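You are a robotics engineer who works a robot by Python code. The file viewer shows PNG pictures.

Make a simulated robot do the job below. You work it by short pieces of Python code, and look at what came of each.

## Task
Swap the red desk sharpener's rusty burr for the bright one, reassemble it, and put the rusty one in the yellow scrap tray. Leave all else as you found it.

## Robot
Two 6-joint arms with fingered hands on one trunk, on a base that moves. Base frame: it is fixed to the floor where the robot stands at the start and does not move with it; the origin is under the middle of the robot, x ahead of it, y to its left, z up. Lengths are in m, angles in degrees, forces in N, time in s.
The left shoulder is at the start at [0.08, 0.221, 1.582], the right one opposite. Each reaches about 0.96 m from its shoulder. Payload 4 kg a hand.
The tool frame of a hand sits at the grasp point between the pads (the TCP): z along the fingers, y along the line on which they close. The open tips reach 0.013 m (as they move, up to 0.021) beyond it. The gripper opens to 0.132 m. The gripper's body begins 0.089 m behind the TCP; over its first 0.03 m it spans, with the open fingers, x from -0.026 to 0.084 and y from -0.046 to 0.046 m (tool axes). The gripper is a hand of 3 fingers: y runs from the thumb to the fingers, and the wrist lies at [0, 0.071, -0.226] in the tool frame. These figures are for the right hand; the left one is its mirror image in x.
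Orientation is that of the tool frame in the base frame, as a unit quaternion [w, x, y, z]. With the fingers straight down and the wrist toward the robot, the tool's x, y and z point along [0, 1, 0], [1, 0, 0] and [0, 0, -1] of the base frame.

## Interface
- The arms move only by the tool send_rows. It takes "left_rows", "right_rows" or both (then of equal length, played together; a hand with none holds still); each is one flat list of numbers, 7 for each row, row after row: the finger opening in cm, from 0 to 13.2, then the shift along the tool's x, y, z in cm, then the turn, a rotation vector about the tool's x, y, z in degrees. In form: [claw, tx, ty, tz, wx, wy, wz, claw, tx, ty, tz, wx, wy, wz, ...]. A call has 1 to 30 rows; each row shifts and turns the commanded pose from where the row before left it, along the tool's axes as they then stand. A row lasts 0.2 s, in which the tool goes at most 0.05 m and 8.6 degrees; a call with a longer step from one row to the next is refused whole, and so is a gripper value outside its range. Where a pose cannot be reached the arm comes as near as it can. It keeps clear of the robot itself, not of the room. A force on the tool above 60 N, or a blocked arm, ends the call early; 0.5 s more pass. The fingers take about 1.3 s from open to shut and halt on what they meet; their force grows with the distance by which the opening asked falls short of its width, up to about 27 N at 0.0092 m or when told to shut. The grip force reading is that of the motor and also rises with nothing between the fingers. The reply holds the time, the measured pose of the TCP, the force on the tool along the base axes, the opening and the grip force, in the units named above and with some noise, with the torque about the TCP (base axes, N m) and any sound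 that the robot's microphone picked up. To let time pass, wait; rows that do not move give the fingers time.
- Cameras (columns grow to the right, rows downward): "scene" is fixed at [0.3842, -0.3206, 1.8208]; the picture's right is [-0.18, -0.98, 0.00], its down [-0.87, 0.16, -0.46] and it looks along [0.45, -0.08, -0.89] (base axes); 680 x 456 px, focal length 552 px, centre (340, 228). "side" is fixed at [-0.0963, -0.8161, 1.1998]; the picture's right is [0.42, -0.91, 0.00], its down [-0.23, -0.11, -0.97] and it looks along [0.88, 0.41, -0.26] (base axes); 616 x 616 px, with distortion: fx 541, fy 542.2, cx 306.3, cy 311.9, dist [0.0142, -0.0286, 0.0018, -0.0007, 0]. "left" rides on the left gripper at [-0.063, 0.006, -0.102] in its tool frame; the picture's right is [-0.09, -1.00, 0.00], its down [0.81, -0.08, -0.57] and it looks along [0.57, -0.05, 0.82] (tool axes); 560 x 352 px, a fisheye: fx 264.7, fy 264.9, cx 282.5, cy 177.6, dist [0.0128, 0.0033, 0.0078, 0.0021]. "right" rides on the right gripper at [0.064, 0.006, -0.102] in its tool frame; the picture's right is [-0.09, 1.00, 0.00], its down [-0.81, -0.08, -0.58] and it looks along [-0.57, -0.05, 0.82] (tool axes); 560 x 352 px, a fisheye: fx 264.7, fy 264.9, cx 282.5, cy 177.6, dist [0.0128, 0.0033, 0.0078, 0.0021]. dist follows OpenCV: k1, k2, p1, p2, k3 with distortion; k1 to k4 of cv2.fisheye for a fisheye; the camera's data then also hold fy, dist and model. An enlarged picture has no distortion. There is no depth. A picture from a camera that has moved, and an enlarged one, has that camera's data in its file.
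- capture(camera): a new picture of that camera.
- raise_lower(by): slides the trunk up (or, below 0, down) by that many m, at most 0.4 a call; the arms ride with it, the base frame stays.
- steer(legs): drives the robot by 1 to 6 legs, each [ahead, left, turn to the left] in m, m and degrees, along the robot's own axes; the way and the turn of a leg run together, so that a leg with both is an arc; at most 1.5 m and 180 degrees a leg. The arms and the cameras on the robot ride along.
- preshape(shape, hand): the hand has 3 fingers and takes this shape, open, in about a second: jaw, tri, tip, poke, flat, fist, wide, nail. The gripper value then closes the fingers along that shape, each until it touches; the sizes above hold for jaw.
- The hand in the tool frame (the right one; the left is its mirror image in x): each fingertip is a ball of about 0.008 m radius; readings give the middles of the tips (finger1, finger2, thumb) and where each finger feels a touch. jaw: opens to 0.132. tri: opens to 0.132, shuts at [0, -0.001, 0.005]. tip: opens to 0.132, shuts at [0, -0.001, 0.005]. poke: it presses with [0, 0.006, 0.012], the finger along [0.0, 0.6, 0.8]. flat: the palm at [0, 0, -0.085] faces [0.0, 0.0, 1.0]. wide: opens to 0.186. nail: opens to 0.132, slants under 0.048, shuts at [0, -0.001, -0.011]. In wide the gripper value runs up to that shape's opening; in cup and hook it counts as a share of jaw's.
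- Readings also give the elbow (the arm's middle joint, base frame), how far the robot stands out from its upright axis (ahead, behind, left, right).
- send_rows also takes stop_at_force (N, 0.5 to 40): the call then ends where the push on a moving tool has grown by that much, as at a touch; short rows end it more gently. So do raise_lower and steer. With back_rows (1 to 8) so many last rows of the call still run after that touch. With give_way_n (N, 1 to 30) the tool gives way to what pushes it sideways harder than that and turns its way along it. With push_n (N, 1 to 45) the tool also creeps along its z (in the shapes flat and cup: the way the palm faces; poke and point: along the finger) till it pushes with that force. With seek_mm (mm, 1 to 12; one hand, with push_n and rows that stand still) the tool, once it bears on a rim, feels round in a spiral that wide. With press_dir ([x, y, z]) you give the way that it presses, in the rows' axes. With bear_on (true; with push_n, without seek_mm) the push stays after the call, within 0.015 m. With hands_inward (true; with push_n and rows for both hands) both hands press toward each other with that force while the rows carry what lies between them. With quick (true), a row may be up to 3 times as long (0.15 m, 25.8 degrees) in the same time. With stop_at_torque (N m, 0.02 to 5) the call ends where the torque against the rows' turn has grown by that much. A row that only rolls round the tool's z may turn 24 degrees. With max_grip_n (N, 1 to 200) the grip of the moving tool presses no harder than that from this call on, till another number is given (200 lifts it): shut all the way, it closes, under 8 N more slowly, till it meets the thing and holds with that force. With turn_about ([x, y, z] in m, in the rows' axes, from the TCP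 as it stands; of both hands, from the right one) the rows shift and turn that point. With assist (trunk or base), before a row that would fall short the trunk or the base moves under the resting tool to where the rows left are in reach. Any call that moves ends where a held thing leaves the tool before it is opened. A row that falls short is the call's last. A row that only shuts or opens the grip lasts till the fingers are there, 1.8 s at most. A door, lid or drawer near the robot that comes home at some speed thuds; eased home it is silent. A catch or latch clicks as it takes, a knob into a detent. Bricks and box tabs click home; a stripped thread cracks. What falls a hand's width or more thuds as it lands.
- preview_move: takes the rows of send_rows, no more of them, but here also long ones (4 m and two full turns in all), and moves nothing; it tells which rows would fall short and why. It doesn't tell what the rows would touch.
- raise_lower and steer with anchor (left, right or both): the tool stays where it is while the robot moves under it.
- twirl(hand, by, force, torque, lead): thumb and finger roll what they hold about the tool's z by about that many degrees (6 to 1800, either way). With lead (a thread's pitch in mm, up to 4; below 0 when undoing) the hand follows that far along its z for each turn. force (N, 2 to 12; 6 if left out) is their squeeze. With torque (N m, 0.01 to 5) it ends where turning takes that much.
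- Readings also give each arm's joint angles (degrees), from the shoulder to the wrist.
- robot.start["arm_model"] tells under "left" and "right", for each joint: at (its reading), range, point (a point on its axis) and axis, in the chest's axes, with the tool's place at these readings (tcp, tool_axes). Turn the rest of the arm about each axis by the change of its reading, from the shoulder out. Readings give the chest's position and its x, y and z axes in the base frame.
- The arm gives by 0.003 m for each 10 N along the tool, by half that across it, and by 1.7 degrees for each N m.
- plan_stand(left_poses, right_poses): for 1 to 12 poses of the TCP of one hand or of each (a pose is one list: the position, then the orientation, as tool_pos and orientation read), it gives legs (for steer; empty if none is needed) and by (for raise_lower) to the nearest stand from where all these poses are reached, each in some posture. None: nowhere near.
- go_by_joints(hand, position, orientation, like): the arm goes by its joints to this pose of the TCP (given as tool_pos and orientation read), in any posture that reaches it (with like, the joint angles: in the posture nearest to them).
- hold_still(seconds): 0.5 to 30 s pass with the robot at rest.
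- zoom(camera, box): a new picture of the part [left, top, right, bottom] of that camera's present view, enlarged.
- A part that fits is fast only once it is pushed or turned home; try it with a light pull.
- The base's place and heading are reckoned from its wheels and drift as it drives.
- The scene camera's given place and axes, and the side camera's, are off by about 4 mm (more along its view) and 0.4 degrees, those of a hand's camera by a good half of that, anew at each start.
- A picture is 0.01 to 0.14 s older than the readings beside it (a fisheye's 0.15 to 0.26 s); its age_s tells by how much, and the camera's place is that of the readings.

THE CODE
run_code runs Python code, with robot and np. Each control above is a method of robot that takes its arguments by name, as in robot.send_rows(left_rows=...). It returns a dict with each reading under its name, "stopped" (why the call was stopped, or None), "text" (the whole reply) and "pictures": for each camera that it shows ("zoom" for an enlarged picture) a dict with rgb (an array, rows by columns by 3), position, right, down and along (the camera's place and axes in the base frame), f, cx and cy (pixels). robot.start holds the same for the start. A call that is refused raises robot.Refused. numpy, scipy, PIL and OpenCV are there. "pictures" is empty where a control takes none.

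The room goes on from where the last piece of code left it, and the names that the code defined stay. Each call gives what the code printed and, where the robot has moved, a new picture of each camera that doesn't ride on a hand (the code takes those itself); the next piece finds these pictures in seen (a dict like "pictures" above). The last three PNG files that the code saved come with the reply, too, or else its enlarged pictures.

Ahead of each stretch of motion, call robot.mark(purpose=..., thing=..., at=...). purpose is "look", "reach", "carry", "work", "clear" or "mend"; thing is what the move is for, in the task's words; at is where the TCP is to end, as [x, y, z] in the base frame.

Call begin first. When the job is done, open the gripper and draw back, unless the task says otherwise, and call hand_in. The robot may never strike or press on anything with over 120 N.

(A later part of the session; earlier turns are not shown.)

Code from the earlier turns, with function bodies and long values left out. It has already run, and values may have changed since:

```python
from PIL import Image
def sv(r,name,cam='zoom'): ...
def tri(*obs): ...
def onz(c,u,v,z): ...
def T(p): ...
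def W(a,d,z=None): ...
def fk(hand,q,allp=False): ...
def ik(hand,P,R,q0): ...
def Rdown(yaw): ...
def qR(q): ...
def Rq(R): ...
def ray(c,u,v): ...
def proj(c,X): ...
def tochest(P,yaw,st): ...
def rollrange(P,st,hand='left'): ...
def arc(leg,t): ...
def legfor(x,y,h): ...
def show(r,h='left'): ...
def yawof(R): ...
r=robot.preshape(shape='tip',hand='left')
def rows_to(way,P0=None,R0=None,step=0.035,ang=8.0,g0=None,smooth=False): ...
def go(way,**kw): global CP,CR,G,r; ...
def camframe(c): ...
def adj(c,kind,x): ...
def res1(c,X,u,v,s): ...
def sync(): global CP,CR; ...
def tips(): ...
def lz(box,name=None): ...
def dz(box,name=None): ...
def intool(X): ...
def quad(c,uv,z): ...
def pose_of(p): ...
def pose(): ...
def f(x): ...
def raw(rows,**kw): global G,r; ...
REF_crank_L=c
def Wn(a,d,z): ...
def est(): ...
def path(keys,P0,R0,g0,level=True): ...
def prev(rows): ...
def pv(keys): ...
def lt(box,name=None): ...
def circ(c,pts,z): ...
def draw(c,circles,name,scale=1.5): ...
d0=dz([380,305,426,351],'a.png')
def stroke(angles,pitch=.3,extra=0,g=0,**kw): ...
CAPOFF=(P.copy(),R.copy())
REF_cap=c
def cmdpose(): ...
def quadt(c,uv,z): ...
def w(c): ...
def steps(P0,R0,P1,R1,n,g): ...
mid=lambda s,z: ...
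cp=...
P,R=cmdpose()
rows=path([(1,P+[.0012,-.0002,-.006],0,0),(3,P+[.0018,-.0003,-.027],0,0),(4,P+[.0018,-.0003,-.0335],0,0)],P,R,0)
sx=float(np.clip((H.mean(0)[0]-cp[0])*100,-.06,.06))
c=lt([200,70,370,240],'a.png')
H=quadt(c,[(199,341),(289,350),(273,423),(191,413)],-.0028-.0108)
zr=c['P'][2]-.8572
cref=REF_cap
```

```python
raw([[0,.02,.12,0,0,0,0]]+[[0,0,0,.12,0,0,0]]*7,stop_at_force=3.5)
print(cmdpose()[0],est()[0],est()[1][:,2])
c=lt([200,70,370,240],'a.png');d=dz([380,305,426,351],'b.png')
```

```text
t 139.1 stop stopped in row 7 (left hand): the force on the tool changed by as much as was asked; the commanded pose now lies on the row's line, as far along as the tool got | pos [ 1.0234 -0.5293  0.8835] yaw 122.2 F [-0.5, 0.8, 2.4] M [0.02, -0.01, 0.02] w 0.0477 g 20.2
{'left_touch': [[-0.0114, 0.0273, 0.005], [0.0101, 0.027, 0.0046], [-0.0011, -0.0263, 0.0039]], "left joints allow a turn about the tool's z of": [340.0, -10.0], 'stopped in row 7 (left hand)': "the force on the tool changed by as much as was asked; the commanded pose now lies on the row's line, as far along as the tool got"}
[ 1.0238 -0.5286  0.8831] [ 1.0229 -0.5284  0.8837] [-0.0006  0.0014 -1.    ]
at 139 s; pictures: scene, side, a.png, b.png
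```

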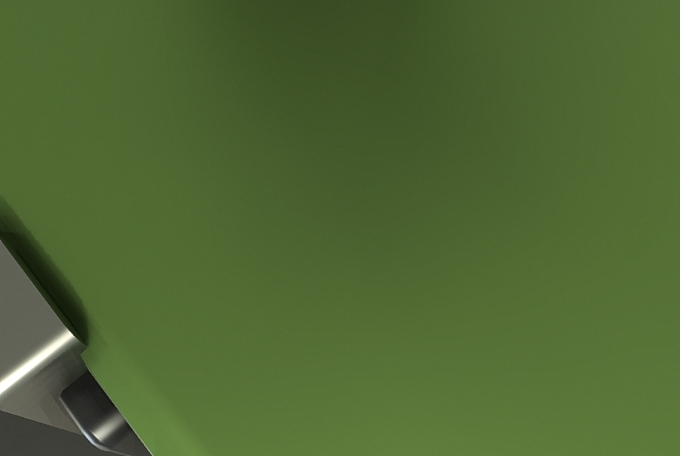

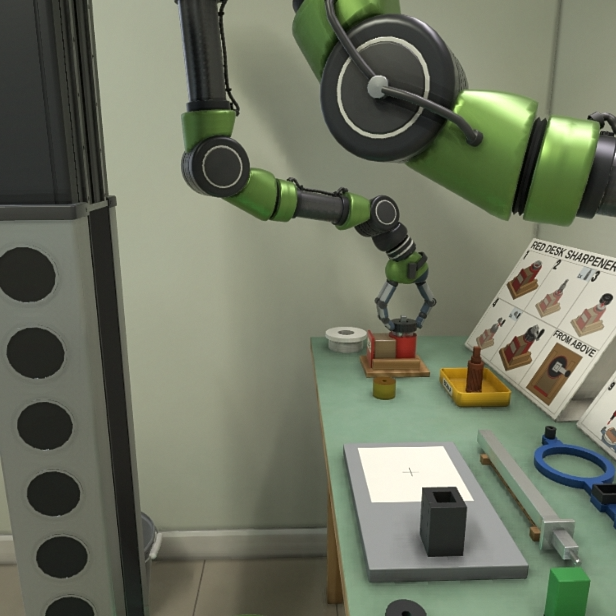

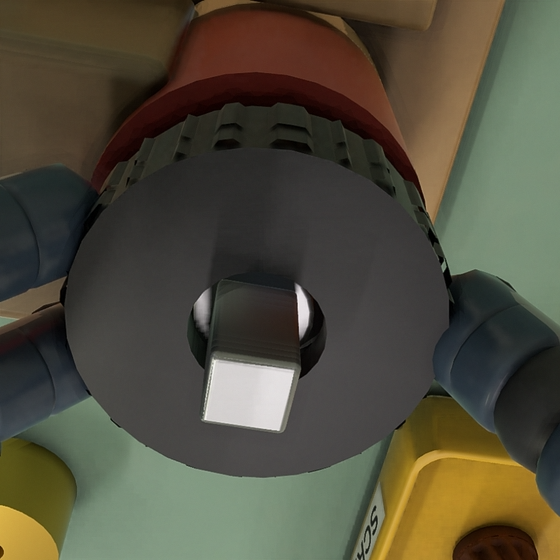

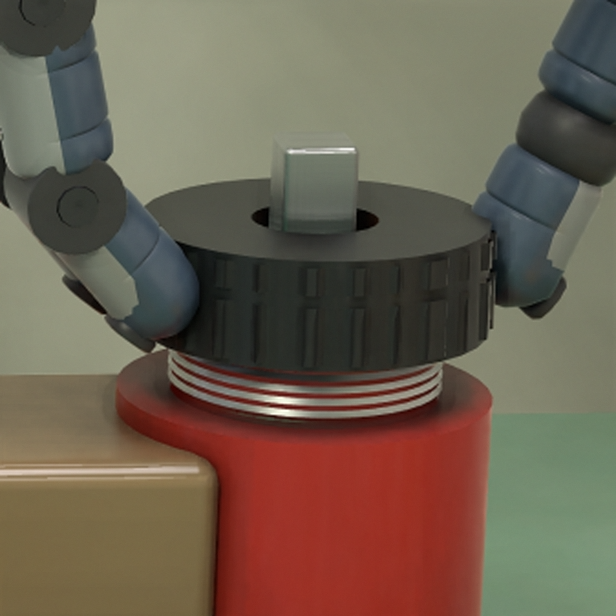

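```python
raw([[0,.09,.04,-.04,0,0,0],[0,0,0,0,0,0,0]]+[[0,0,0,.1,0,0,0]]*6,stop_at_force=4)
print(cmdpose()[0],est()[0],est()[1][:,2])
c=lt([200,70,370,240],'a.png');d=dz([380,305,426,351],'b.png')
```

```text
t 141.5 stop stopped in row 8 (left hand): the force on the tool changed by as much as was asked; the commanded pose now lies on the row's line, as far along as the tool got | pos [ 1.0227 -0.5282  0.8803] yaw 122.2 F [0.9, 1.0, 1.3] M [0.13, 0.06, 0.01] w 0.0475 g 20.3
{'left_touch': [[-0.0108, 0.0272, 0.0055], [0.0091, 0.026, 0.0045], [-0.0002, -0.0256, 0.0045]], "left joints allow a turn about the tool's z of": [340.0, -10.0], 'stopped in row 8 (left hand)': "the force on the tool changed by as much as was asked; the commanded pose now lies on the row's line, as far along as the tool got"}
[ 1.0225 -0.5291  0.8801] [ 1.022  -0.5281  0.8801] [-0.0007  0.0039 -1.    ]
at 142 s; pictures: scene, side, a.png, b.png
```

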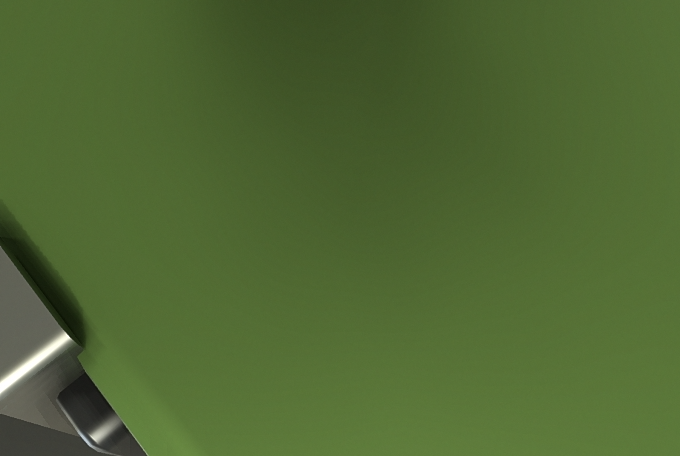

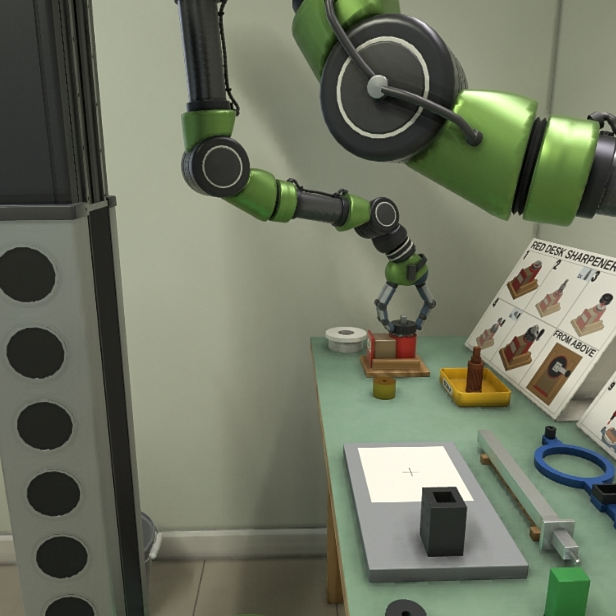

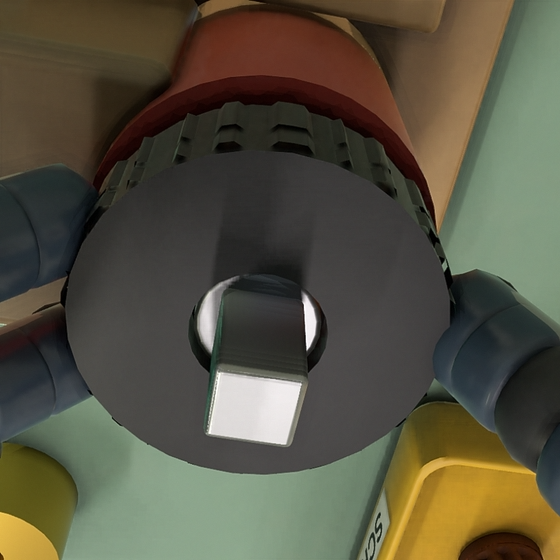

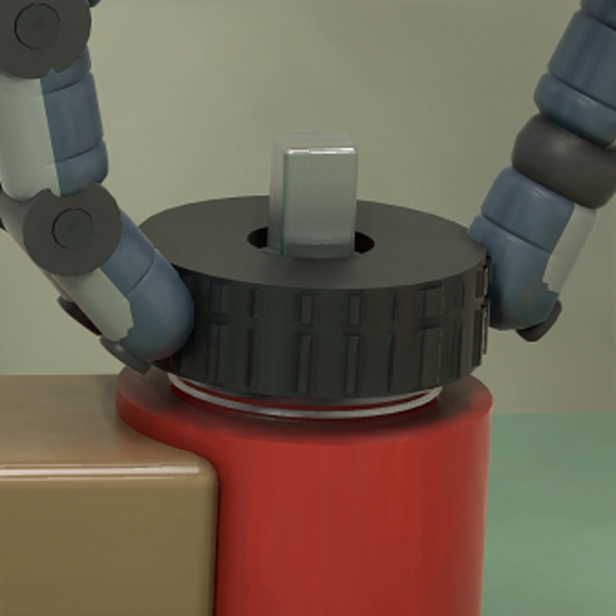

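```python
DONE=0
def screw(angles,push=4,tq=.3,about=(0.0002,0.0007,0)):
    global DONE
    y0=yawof(qR(r['left_orientation']))
    rows=[[0,0,0,0,0,0,a] for a in angles]
    raw(rows,push_n=push,stop_at_torque=tq,turn_about=list(about))
    dd=(y0-yawof(qR(r['left_orientation']))+15)%360-15;DONE+=dd;print('turned',dd,'total',DONE)
screw([5,9]+[12]*12+[6])
c=lt([200,70,370,240],'a.png');d=dz([380,305,426,351],'b.png')
```

```text
t 145.2 stop None | pos [ 1.0224 -0.526   0.8801] yaw -41.7 F [1.1, 4.9, 4.1] M [-0.01, 0.0, 0.07] w 0.0476 g 20.0
{'left_touch': [[-0.0115, 0.0273, 0.005], [0.0099, 0.0253, 0.0057], [-0.0012, -0.0263, 0.0043]], "left joints allow a turn about the tool's z of": [170.0, -170.0]}
turned 163.84926909367388 total 163.84926909367388
at 145 s; pictures: scene, side, a.png, b.png
```

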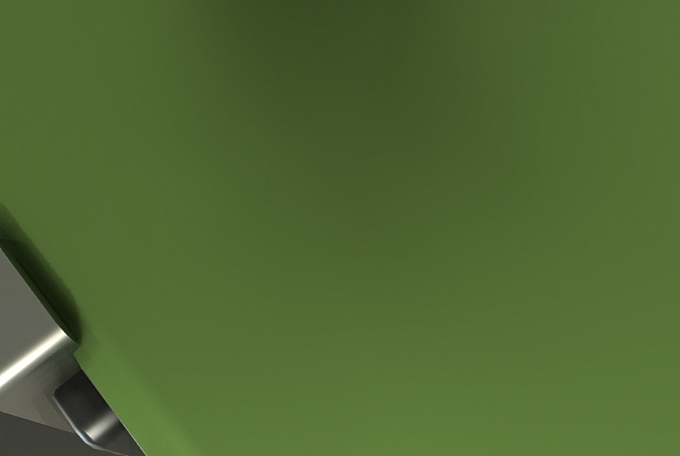

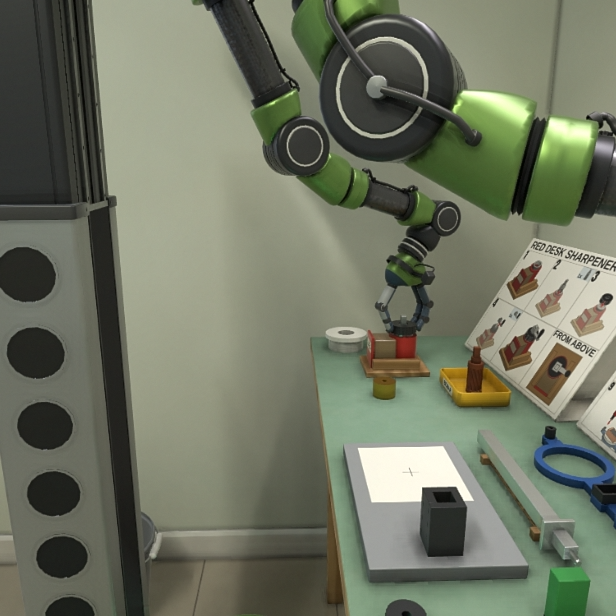

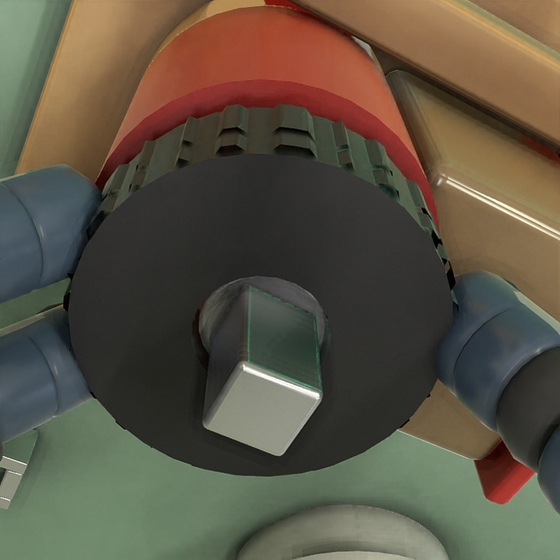

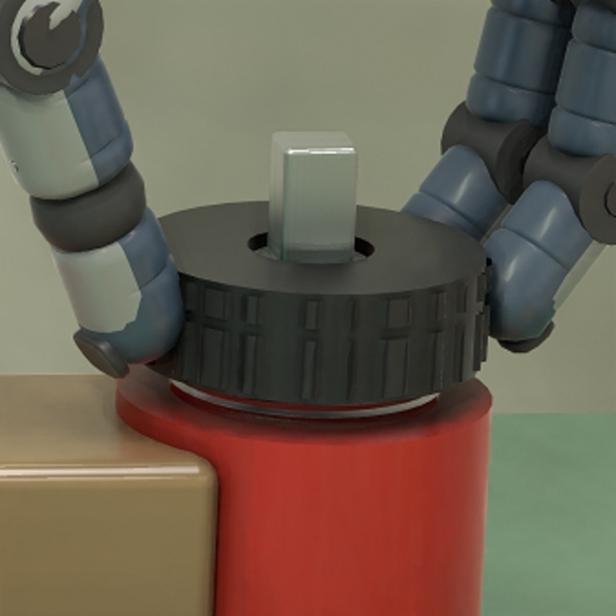

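```python
screw([6]+[12]*12+[8,4],about=(0,0,0))
d=dz([380,305,426,351],'b.png')
print(cmdpose()[0],est()[0])
if r['stopped'] is None:
    P,R=cmdpose();tgt=np.array([1.0222,-.5272,.8785]);sh=R.T@(tgt-P)*100;print(sh)
    back=[6,14]+[20]*14+[14,8,4]
    raw([[7.0,*sh,0,0,0]]+[[7.0,0,0,0,0,0,-a] for a in back]+[[0,0,0,0,0,0,0]],max_grip_n=20)
    print(r['left_fingertips'],cmdpose()[0],est()[0])
    c=lt([200,70,370,240],'a.png');d=dz([380,305,426,351],'c.png')
```

```text
t 148.8 stop None | pos [ 1.0228 -0.5282  0.8778] yaw 156.0 F [3.6, 1.0, 4.5] M [-0.05, -0.06, 0.02] w 0.0481 g 19.1
{'left_touch': [[-0.0111, 0.0258, 0.0038], [0.0088, 0.0251, 0.0044], [-0.0005, -0.0274, 0.0033]], "left joints allow a turn about the tool's z of": [10.0, -330.0]}
turned 162.2955447804786 total 326.1448138741525
[ 1.0216 -0.5282  0.8763] [ 1.0223 -0.5273  0.8776]
[-0.1125 -0.0149 -0.2199]
t 154.9 stop None | pos [ 1.0223 -0.5279  0.8775] yaw 122.2 F [1.1, -1.0, 0.4] M [0.07, 0.03, -0.06] w 0.0477 g 20.0
{'left_touch': [[-0.0093, 0.0268, 0.0048], [0.0089, 0.0246, 0.0053], [-0.0003, -0.0267, 0.0038]], "left joints allow a turn about the tool's z of": [340.0, -10.0]}
[[-0.0118, 0.0309, 0.0048], [0.0128, 0.0294, 0.0049], [0.0003, -0.033, 0.0032]] [ 1.0219 -0.5265  0.878 ] [ 1.0218 -0.5275  0.8776]
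at 155 s; pictures: scene, side, b.png, a.png, c.png
```

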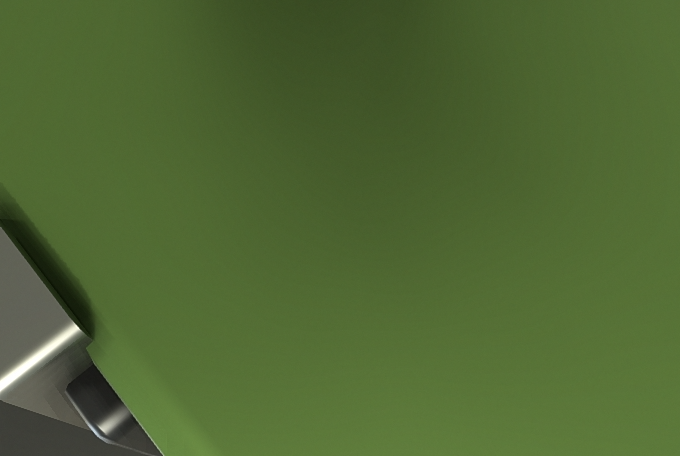

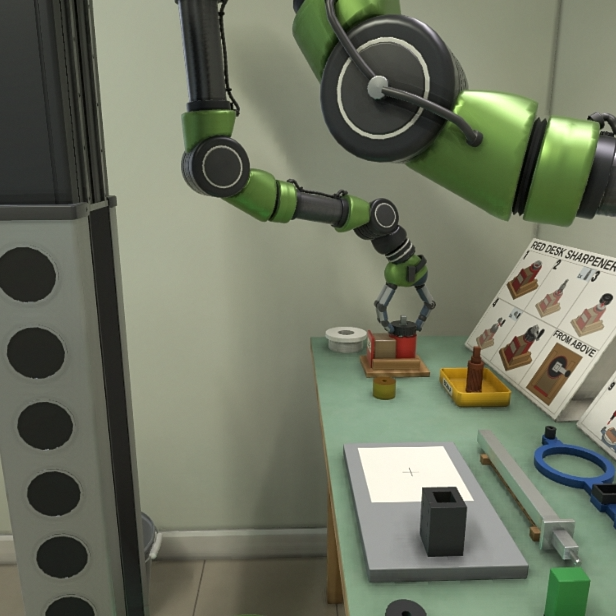

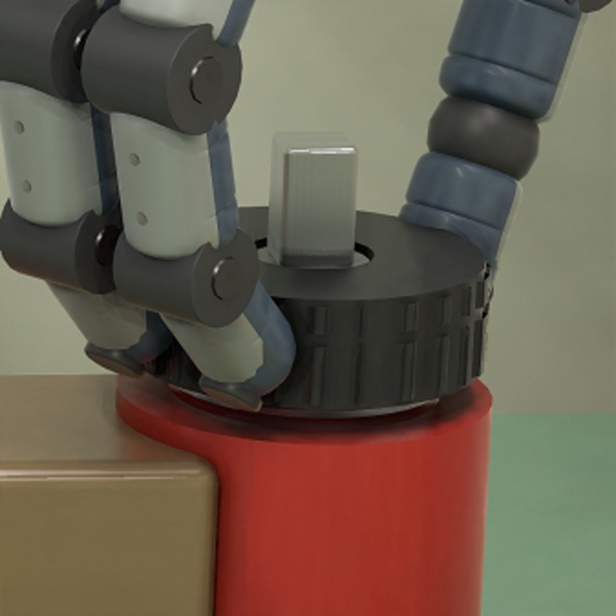

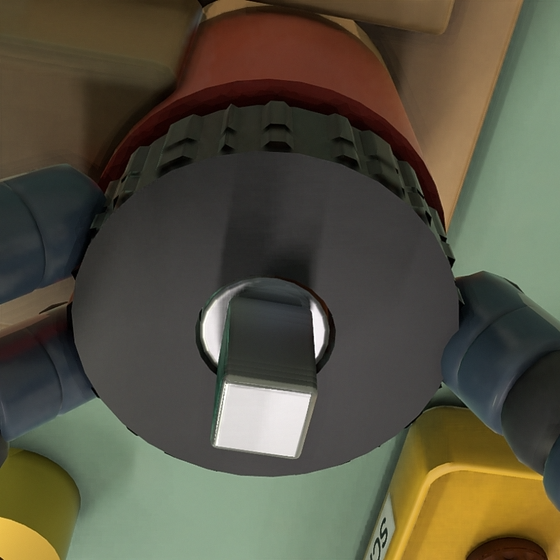

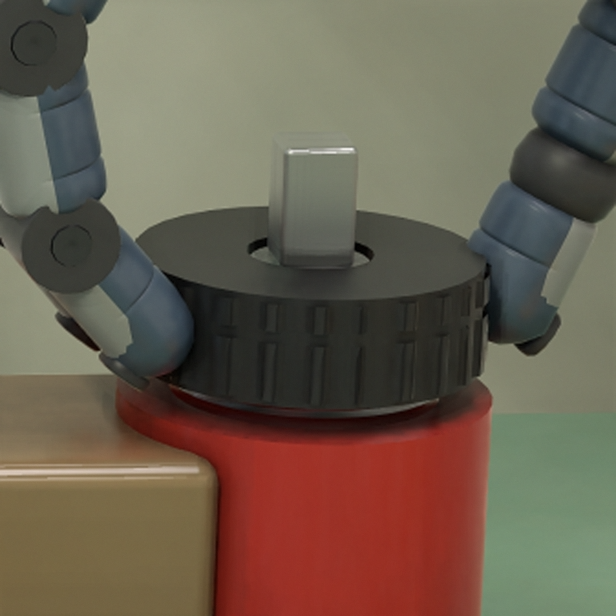

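```python
full=[5,9]+[12]*25+[8,4]
def cycle(z):
    global DONE
    stroke(full,pitch=.22,stop_at_torque=.3)
    d=dz([380,305,426,351],'b.png')
    if r['stopped'] is None:
        DONE+=326
        P,R=cmdpose();tgt=np.array([1.0223,-.5271,z]);sh=R.T@(tgt-P)*100
        raw([[7.0,*sh,0,0,0]]+[[7.0,0,0,0,0,0,-a] for a in back]+[[0,0,0,0,0,0,0]],max_grip_n=22)
        print(r['left_fingertips'],est()[0],DONE)
cycle(.8765)
c=lt([200,70,370,240],'a.png');d=dz([380,305,426,351],'c.png')
```

```text
t 161.3 stop None | pos [ 1.0221 -0.5273  0.8751] yaw 155.8 F [0.4, -4.7, -0.7] M [0.04, 0.05, 0.01] w 0.0473 g 20.2
{'left_touch': [[-0.0088, 0.0273, 0.005], [0.0089, 0.0258, 0.0047], [-0.0003, -0.0277, 0.0041]], "left joints allow a turn about the tool's z of": [10.0, -330.0]}
t 167.4 stop None | pos [ 1.0242 -0.5291  0.8761] yaw 122.2 F [1.9, -0.6, -0.4] M [0.09, 0.07, 0.02] w 0.0473 g 21.7
{'left_touch': [[-0.0098, 0.027, 0.0048], [0.0082, 0.0276, 0.0059], [0.0001, -0.0256, 0.0033]], "left joints allow a turn about the tool's z of": [340.0, -10.0]}
[[-0.0118, 0.0309, 0.0048], [0.0116, 0.0317, 0.005], [0.0003, -0.0319, 0.0025]] [ 1.0238 -0.528   0.8759] 652.1448138741525
at 167 s; pictures: scene, side, b.png, a.png, c.png
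```

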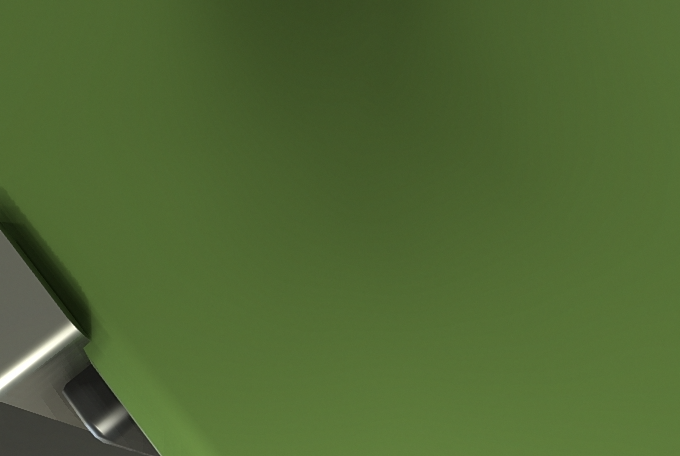

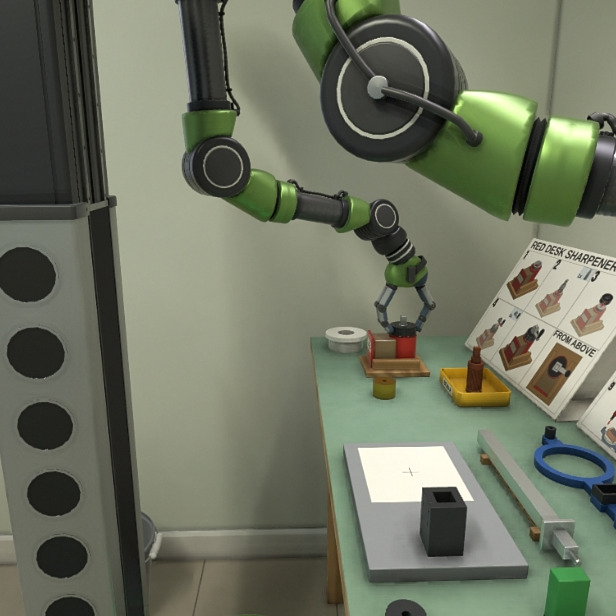

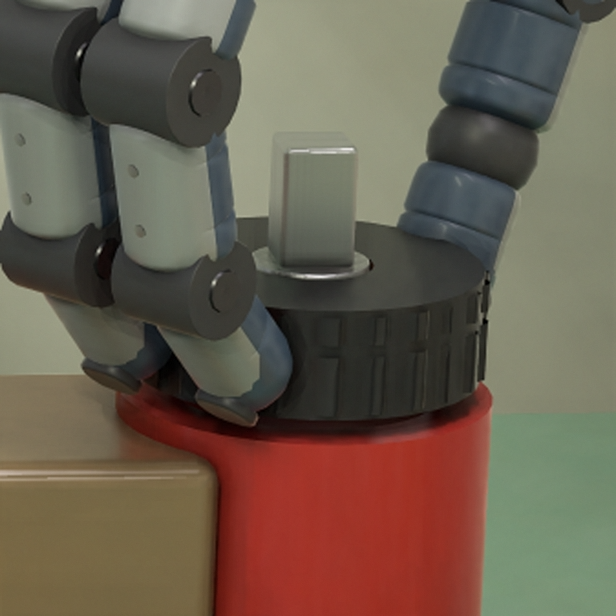

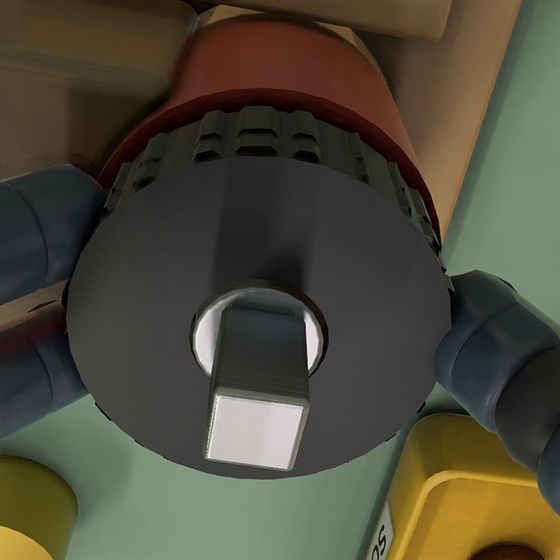

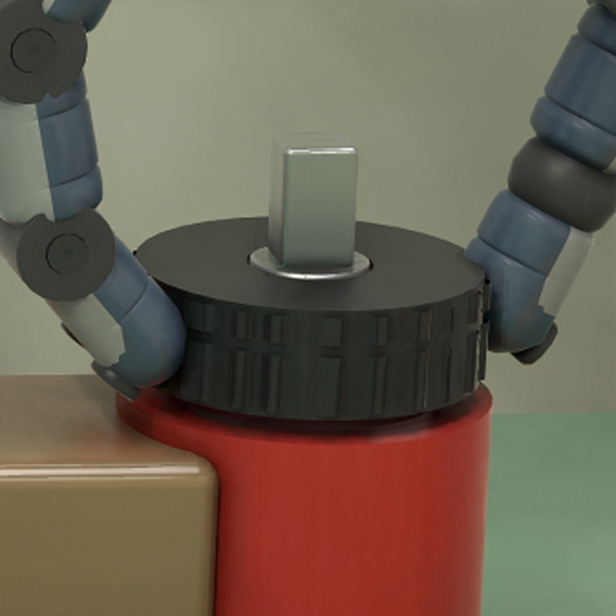

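```python
cycle(.8745)
c=lt([200,70,370,240],'a.png');d=dz([380,305,426,351],'c.png')
```

```text
t 173.9 stop None | pos [ 1.0244 -0.5283  0.8746] yaw 155.9 F [2.3, 2.1, 1.2] M [0.05, 0.01, 0.04] w 0.0465 g 22.0
{'left_touch': [[-0.0089, 0.0258, 0.0044], [0.0091, 0.0263, 0.0053], [-0.0004, -0.0264, 0.0047]], "left joints allow a turn about the tool's z of": [10.0, -330.0]}
t 179.9 stop None | pos [ 1.0242 -0.5282  0.8744] yaw 122.0 F [1.9, -0.9, -0.3] M [0.08, 0.05, 0.02] w 0.0468 g 21.9
{'left_touch': [[-0.0094, 0.0252, 0.0051], [0.0113, 0.0266, 0.0052], [0.0012, -0.0276, 0.0037]], "left joints allow a turn about the tool's z of": [340.0, -10.0]}
[[-0.0119, 0.0299, 0.0051], [0.0125, 0.0328, 0.0043], [0.0, -0.0316, 0.0039]] [ 1.0228 -0.5273  0.8738] 978.1448138741525
at 180 s; pictures: scene, side, b.png, a.png, c.png
```

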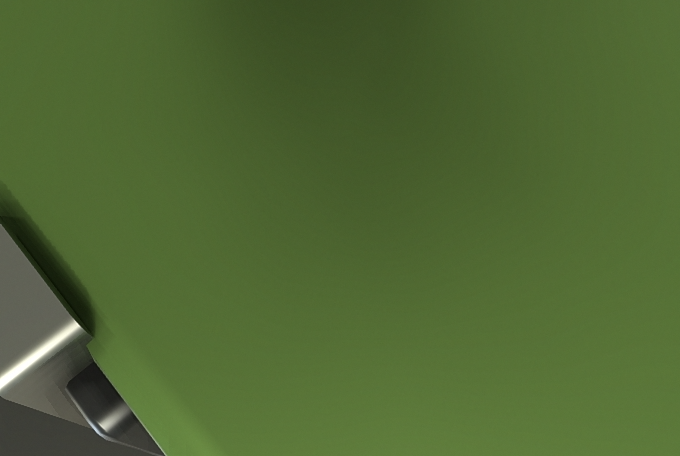

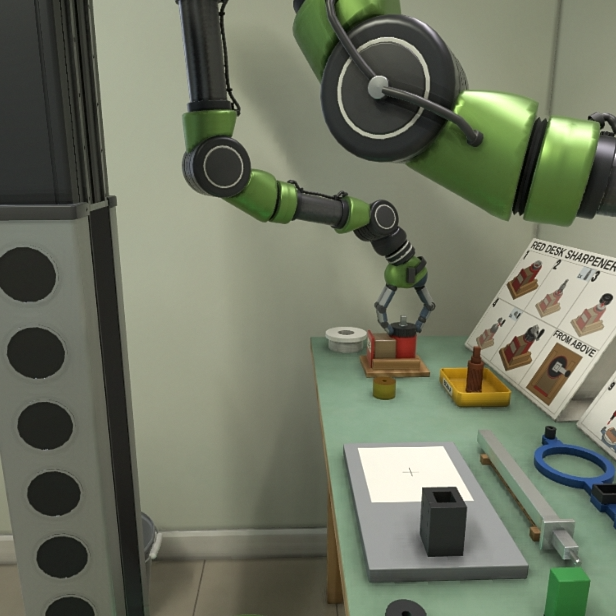

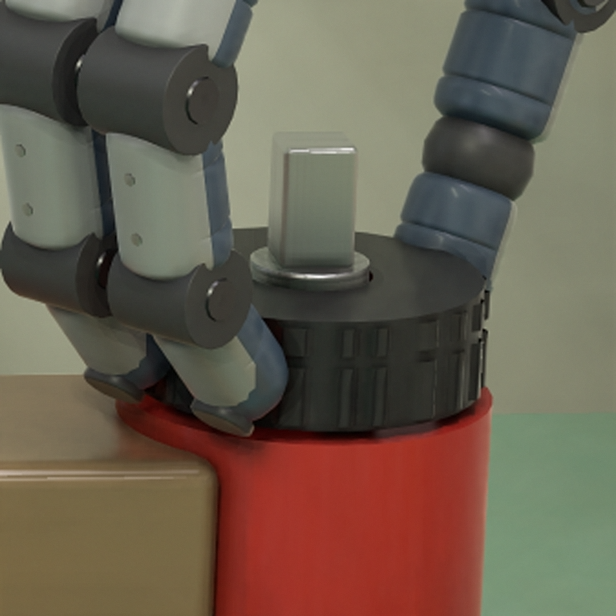

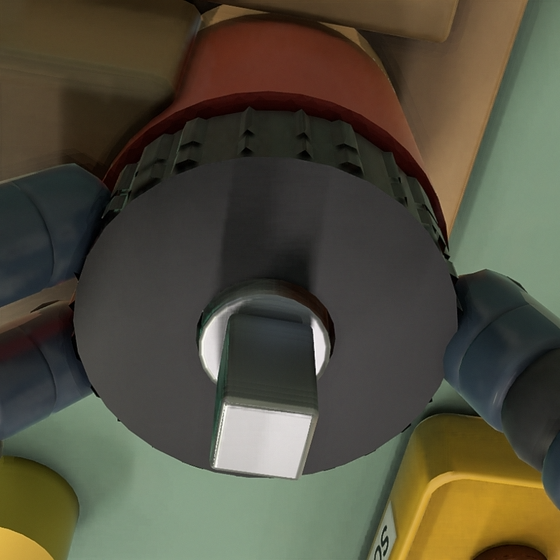

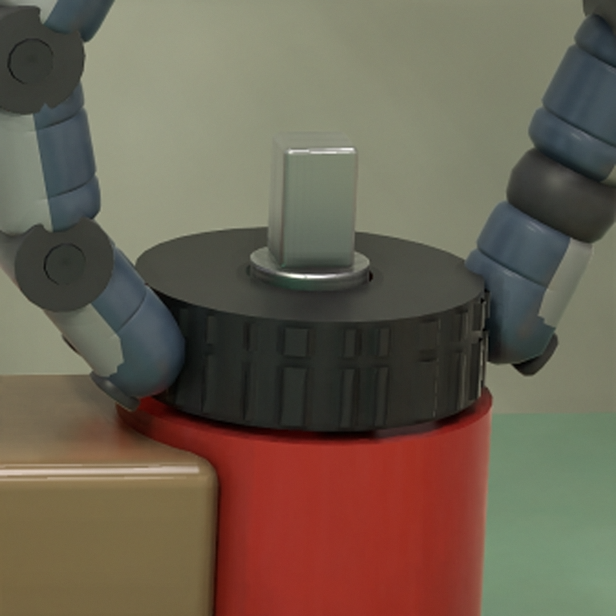

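```python
stroke([5,9,12,12,12,12,10,8,6,4]+[3]*16,pitch=.22,stop_at_torque=.33,max_grip_n=200)
c=lt([200,70,370,240],'a.png');d=dz([380,305,426,351],'c.png');Image.fromarray(d0['rgb']).save('b.png')
```

```text
t 184.2 stop stopped in row 15 (left hand): the torque grew by the amount asked; the commanded pose is now the measured one | pos [ 1.0214 -0.529   0.874 ] yaw 21.1 F [-1.0, -2.0, -0.2] M [0.03, -0.08, 0.11] w 0.0467 g 26.7
{'left_touch': [[-0.0099, 0.0257, 0.005], [0.0107, 0.0263, 0.0056], [0.0002, -0.0273, 0.0043]], "left joints allow a turn about the tool's z of": [240.0, -110.0], 'stopped in row 15 (left hand)': 'the torque grew by the amount asked; the commanded pose is now the measured one'}
at 184 s; pictures: scene, side, a.png, c.png, b.png
```

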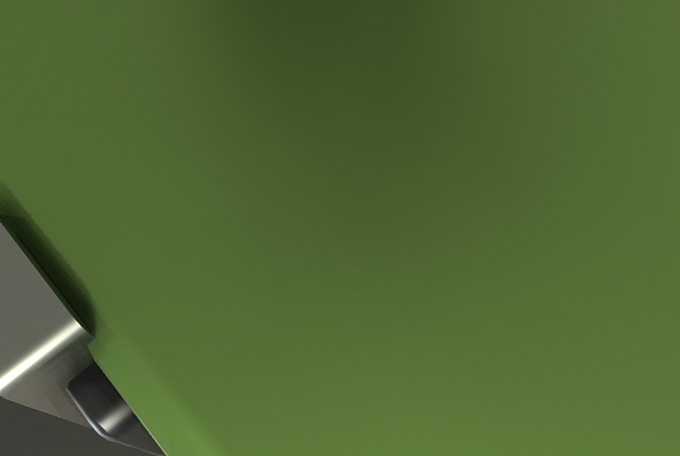

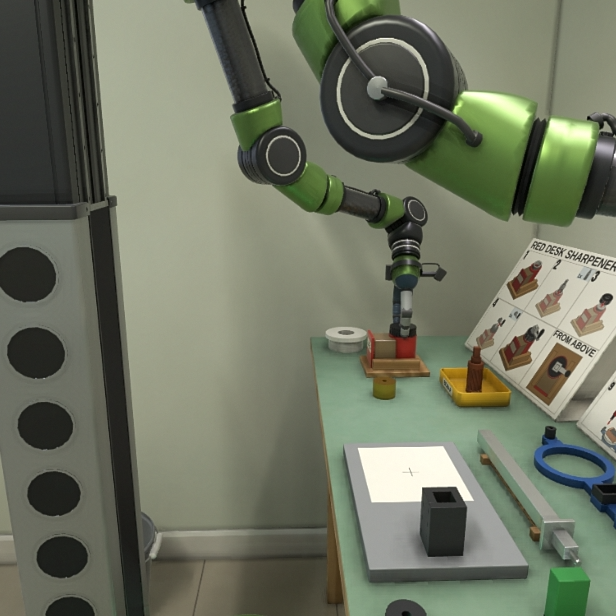

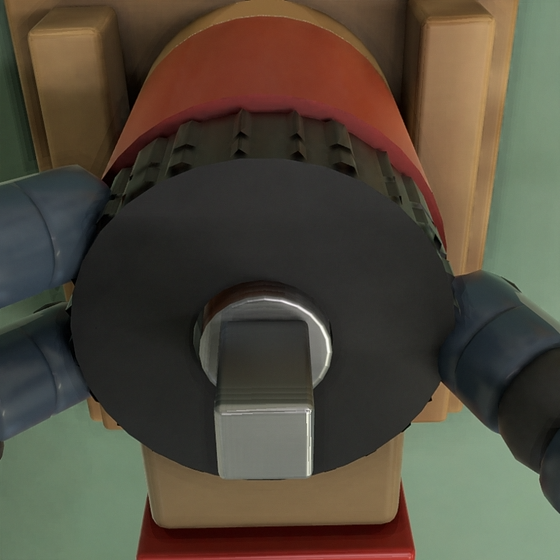

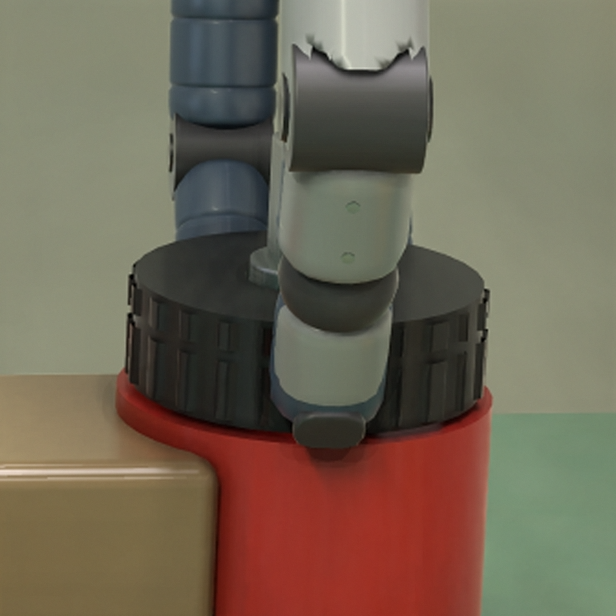

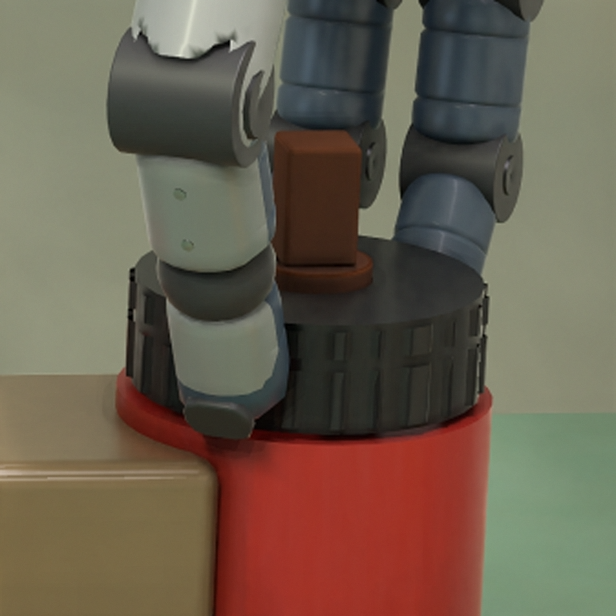

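```python
stroke([2]*9,pitch=.22,stop_at_torque=.5)
c=lt([200,70,370,240],'a.png');d=dz([380,305,426,351],'c.png');Bz=dz([378,305,428,355],'b.png')
```

```text
t 186.2 stop stopped in row 5 (left hand): the torque grew by the amount asked; the commanded pose is now the measured one | pos [ 1.0213 -0.5292  0.874 ] yaw 14.8 F [-2.2, -0.1, 0.2] M [0.01, -0.04, 0.39] w 0.0467 g 27.1
{'left_touch': [[-0.0102, 0.0252, 0.0054], [0.0115, 0.0253, 0.0046], [0.0007, -0.0271, 0.0039]], "left joints allow a turn about the tool's z of": [230.0, -120.0], 'stopped in row 5 (left hand)': 'the torque grew by the amount asked; the commanded pose is now the measured one'}
at 186 s; pictures: scene, side, a.png, c.png, b.png
```

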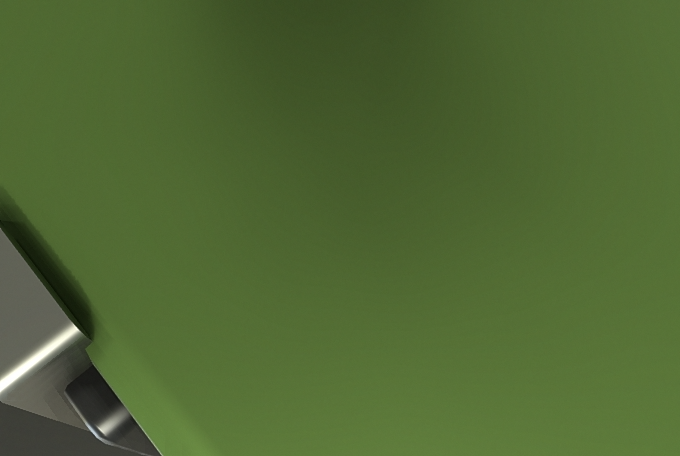

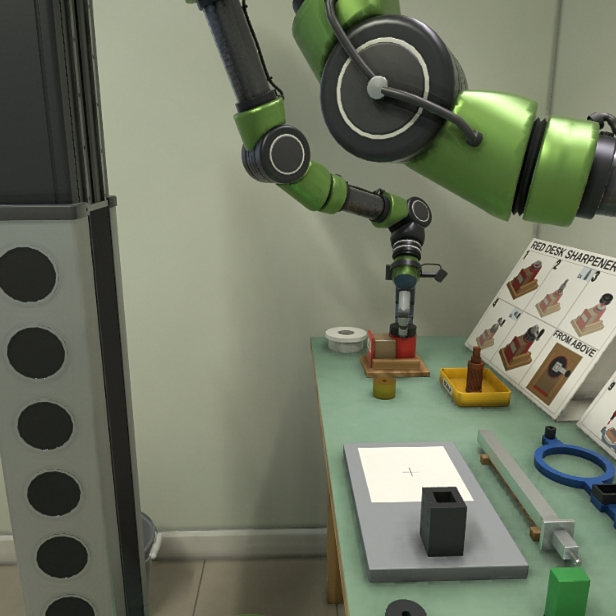

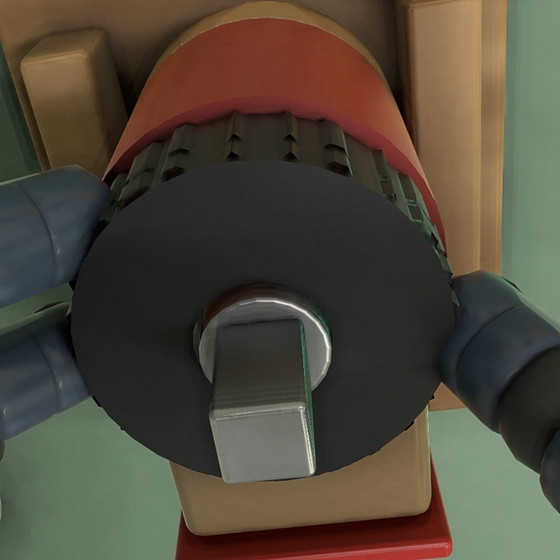

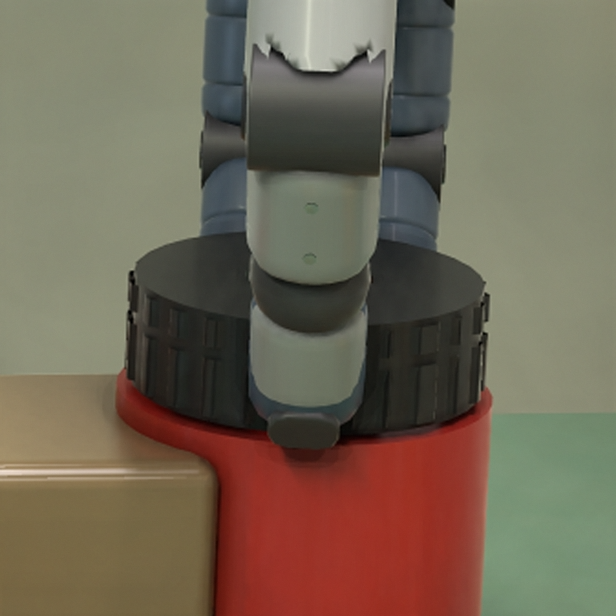

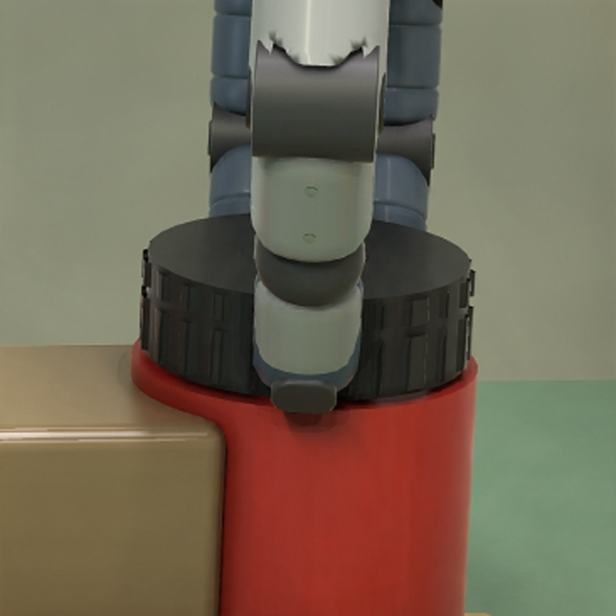

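```python
P,R=cmdpose();TG=np.array([1.1575,-.4888]);dy=118.2-yawof(R)
mid=lambda s,z:[*(P[:2]*(1-s)+TG*s),z]
rows=path([(2,mid(0,.892),10,7),(5,mid(.04,.924),34,6.4),(8,mid(.45,.926),58,5.2),(11,mid(.92,.89),82,4.2),(14,mid(1,.828),dy,3.8),(16,mid(1,.801),dy,3.7)],P,R,7.0)
rows=[[7.0,0,0,0,0,0,0]]+rows
if prev(rows):
    robot.mark(purpose='clear',thing='cap of the red desk sharpener',at=P.tolist())
    raw(rows[:1])
    robot.mark(purpose='reach',thing='crank of the red desk sharpener',at=[*TG.tolist(),.795])
    raw(rows[1:])
    print(cmdpose()[0],est()[0],est()[1][:,2])
    c=lt([200,90,380,270],'a.png');d=dz([380,305,426,351],'b.png')
```

```text
rows 16 max step cm 2.95 max turn 9.18
every row is in reach
t 187.3 stop None | pos [ 1.0217 -0.5292  0.874 ] yaw 14.1 F [0.3, 0.4, -0.3] M [0.02, 0.02, 0.02] w 0.0697 g 0.1
{'left_mean force': [-0.86, 0.0, -0.36], 'right_mean force': [0.07, 0.12, -0.02], "left joints allow a turn about the tool's z of": [230.0, -120.0]}
Traceback (most recent call last):
  File "code88", line 9, in <module>
    raw(rows[1:])
    ~~~^^^^^^^^^^
  File "code26", line 4, in raw
    r=robot.send_rows(left_rows=[float(v) for row in rows for v in row],**kw);G=rows[-1][0]
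Refused: row 12 steps farther than a row can; nothing moved
at 187 s; pictures: scene, side
```

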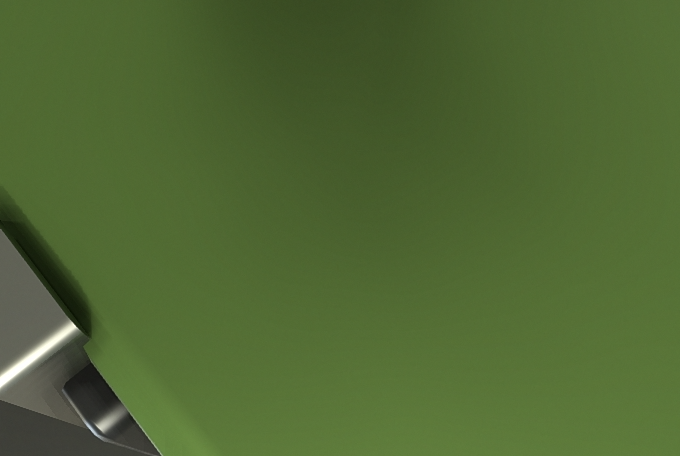

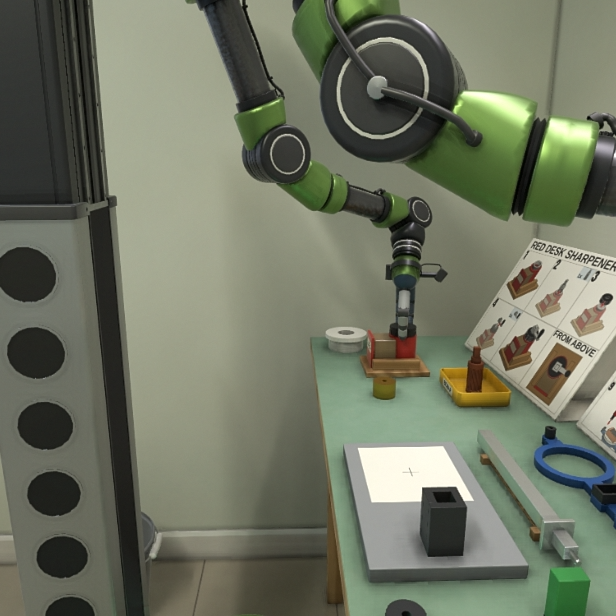

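```python
SQ=lt([230,170,330,270],'c.png')
P,R=cmdpose();dy=118.2-yawof(R)
mid=lambda s,z:[*(P[:2]*(1-s)+TG*s),z]
rows=path([(2,mid(0,.892),12,7),(5,mid(.04,.924),36,6.4),(8,mid(.45,.926),60,5.2),(11,mid(.9,.897),84,4.2),(14,mid(1,.845),dy,3.8),(17,mid(1,.801),dy,3.7)],P,R,7.0)
if prev(rows) and np.abs(np.array(rows)[:,6]).max()<8.55:
    raw(rows)
    print(cmdpose()[0],est()[0],est()[1][:,2])
    c=lt([200,90,380,270],'a.png');d=dz([380,305,426,351],'b.png')
```

```text
rows 17 max step cm 2.68 max turn 8.49
every row is in reach
t 192.0 stop None | pos [ 1.1565 -0.4897  0.8005] yaw 118.2 F [0.4, -0.1, 0.6] M [0.0, 0.02, -0.03] w 0.0384 g 0.1
{"left joints allow a turn about the tool's z of": [20.0, -20.0]}
[ 1.1567 -0.4891  0.8009] [ 1.1555 -0.4885  0.8006] [-0.0056  0.0053 -1.    ]
at 192 s; pictures: scene, side, c.png, a.png, b.png
```

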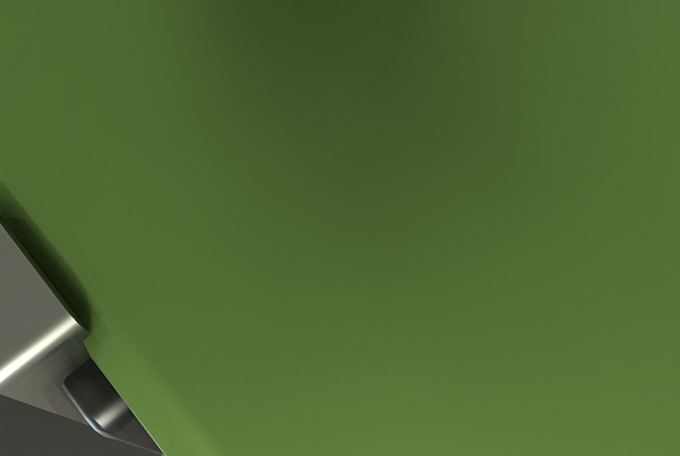

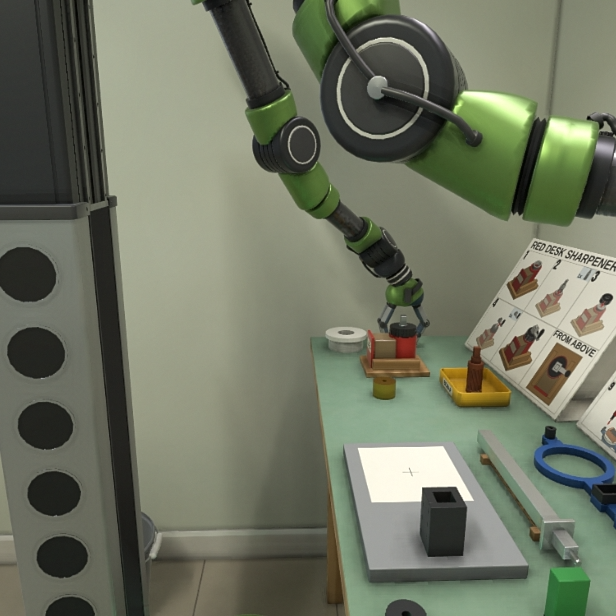

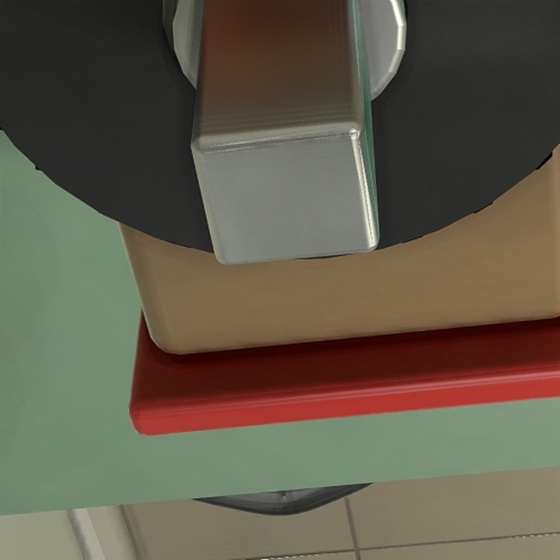

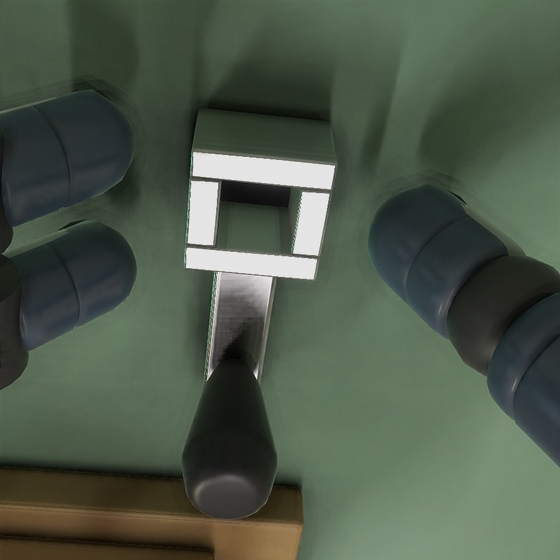

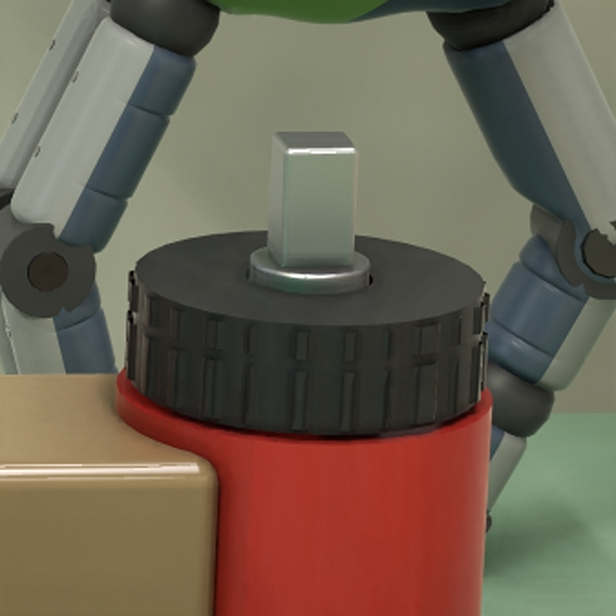

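```python
Hs=quadt(SQ,[(190,141),(360,122),(381,250),(218,266)],-.026);print(yawof(SQ['R']),SQ['P']+SQ['R']@Hs.mean(0))
for z in (.0035,.0045): H=quadt(c,[(193,152),(336,164),(314,280),(184,268)],z)
print('first grip');quadt(REF_crank_L if False else c,[(175,174),(325,194),(303,311),(167,294)],-.0022)
hx,hy,_=H.mean(0)
raw([[3.0,(hx-.0006)*100,(hy+.0000)*100,.52,0,0,0],[0,0,0,0,0,0,0],[0,0,0,0,0,0,0]],max_grip_n=22)
print(r['left_fingertips'],est()[0])
c=lt([200,90,380,270],'a.png')
```

```text
z -0.026 centre [ 0.0027 -0.0012 -0.026 ] [(0.0121, -103.2), (0.0123, -13.9), (0.0123, 77.3), (0.0122, 167.4)]
13.930020939226443 [ 1.0197 -0.5254  0.8996]
z 0.0035 centre [-0.001  -0.0017  0.0035] [(0.0224, -89.8), (0.0225, 1.2), (0.0226, 91.4), (0.022, -178.4)]
z 0.0045 centre [-0.0004 -0.0018  0.0045] [(0.0226, -89.8), (0.0227, 1.2), (0.0228, 91.4), (0.0222, -178.4)]
first grip
z -0.0022 centre [ 0.0008  0.0004 -0.0022] [(0.0228, -86.5), (0.0227, 1.3), (0.023, 93.9), (0.0225, -178.2)]
t 193.8 stop None | pos [ 1.1574 -0.4894  0.7952] yaw 118.2 F [-0.4, -0.3, 0.2] M [0.0, 0.04, 0.01] w 0.0196 g 21.6
{'left_mean force': [-0.3, 0.08, -0.11], 'left_touch': [[-0.0109, 0.0134, 0.0036], [0.0108, 0.0124, 0.008], [-0.0014, -0.008, 0.0027]], 'right_mean force': [0.43, -0.21, -0.11], "left joints allow a turn about the tool's z of": [10.0, -20.0]}
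[[-0.0124, 0.0182, 0.0047], [0.0122, 0.0132, 0.0041], [0.0003, -0.0143, 0.0012]] [ 1.1569 -0.4894  0.7957]
at 194 s; pictures: scene, side, a.png
```

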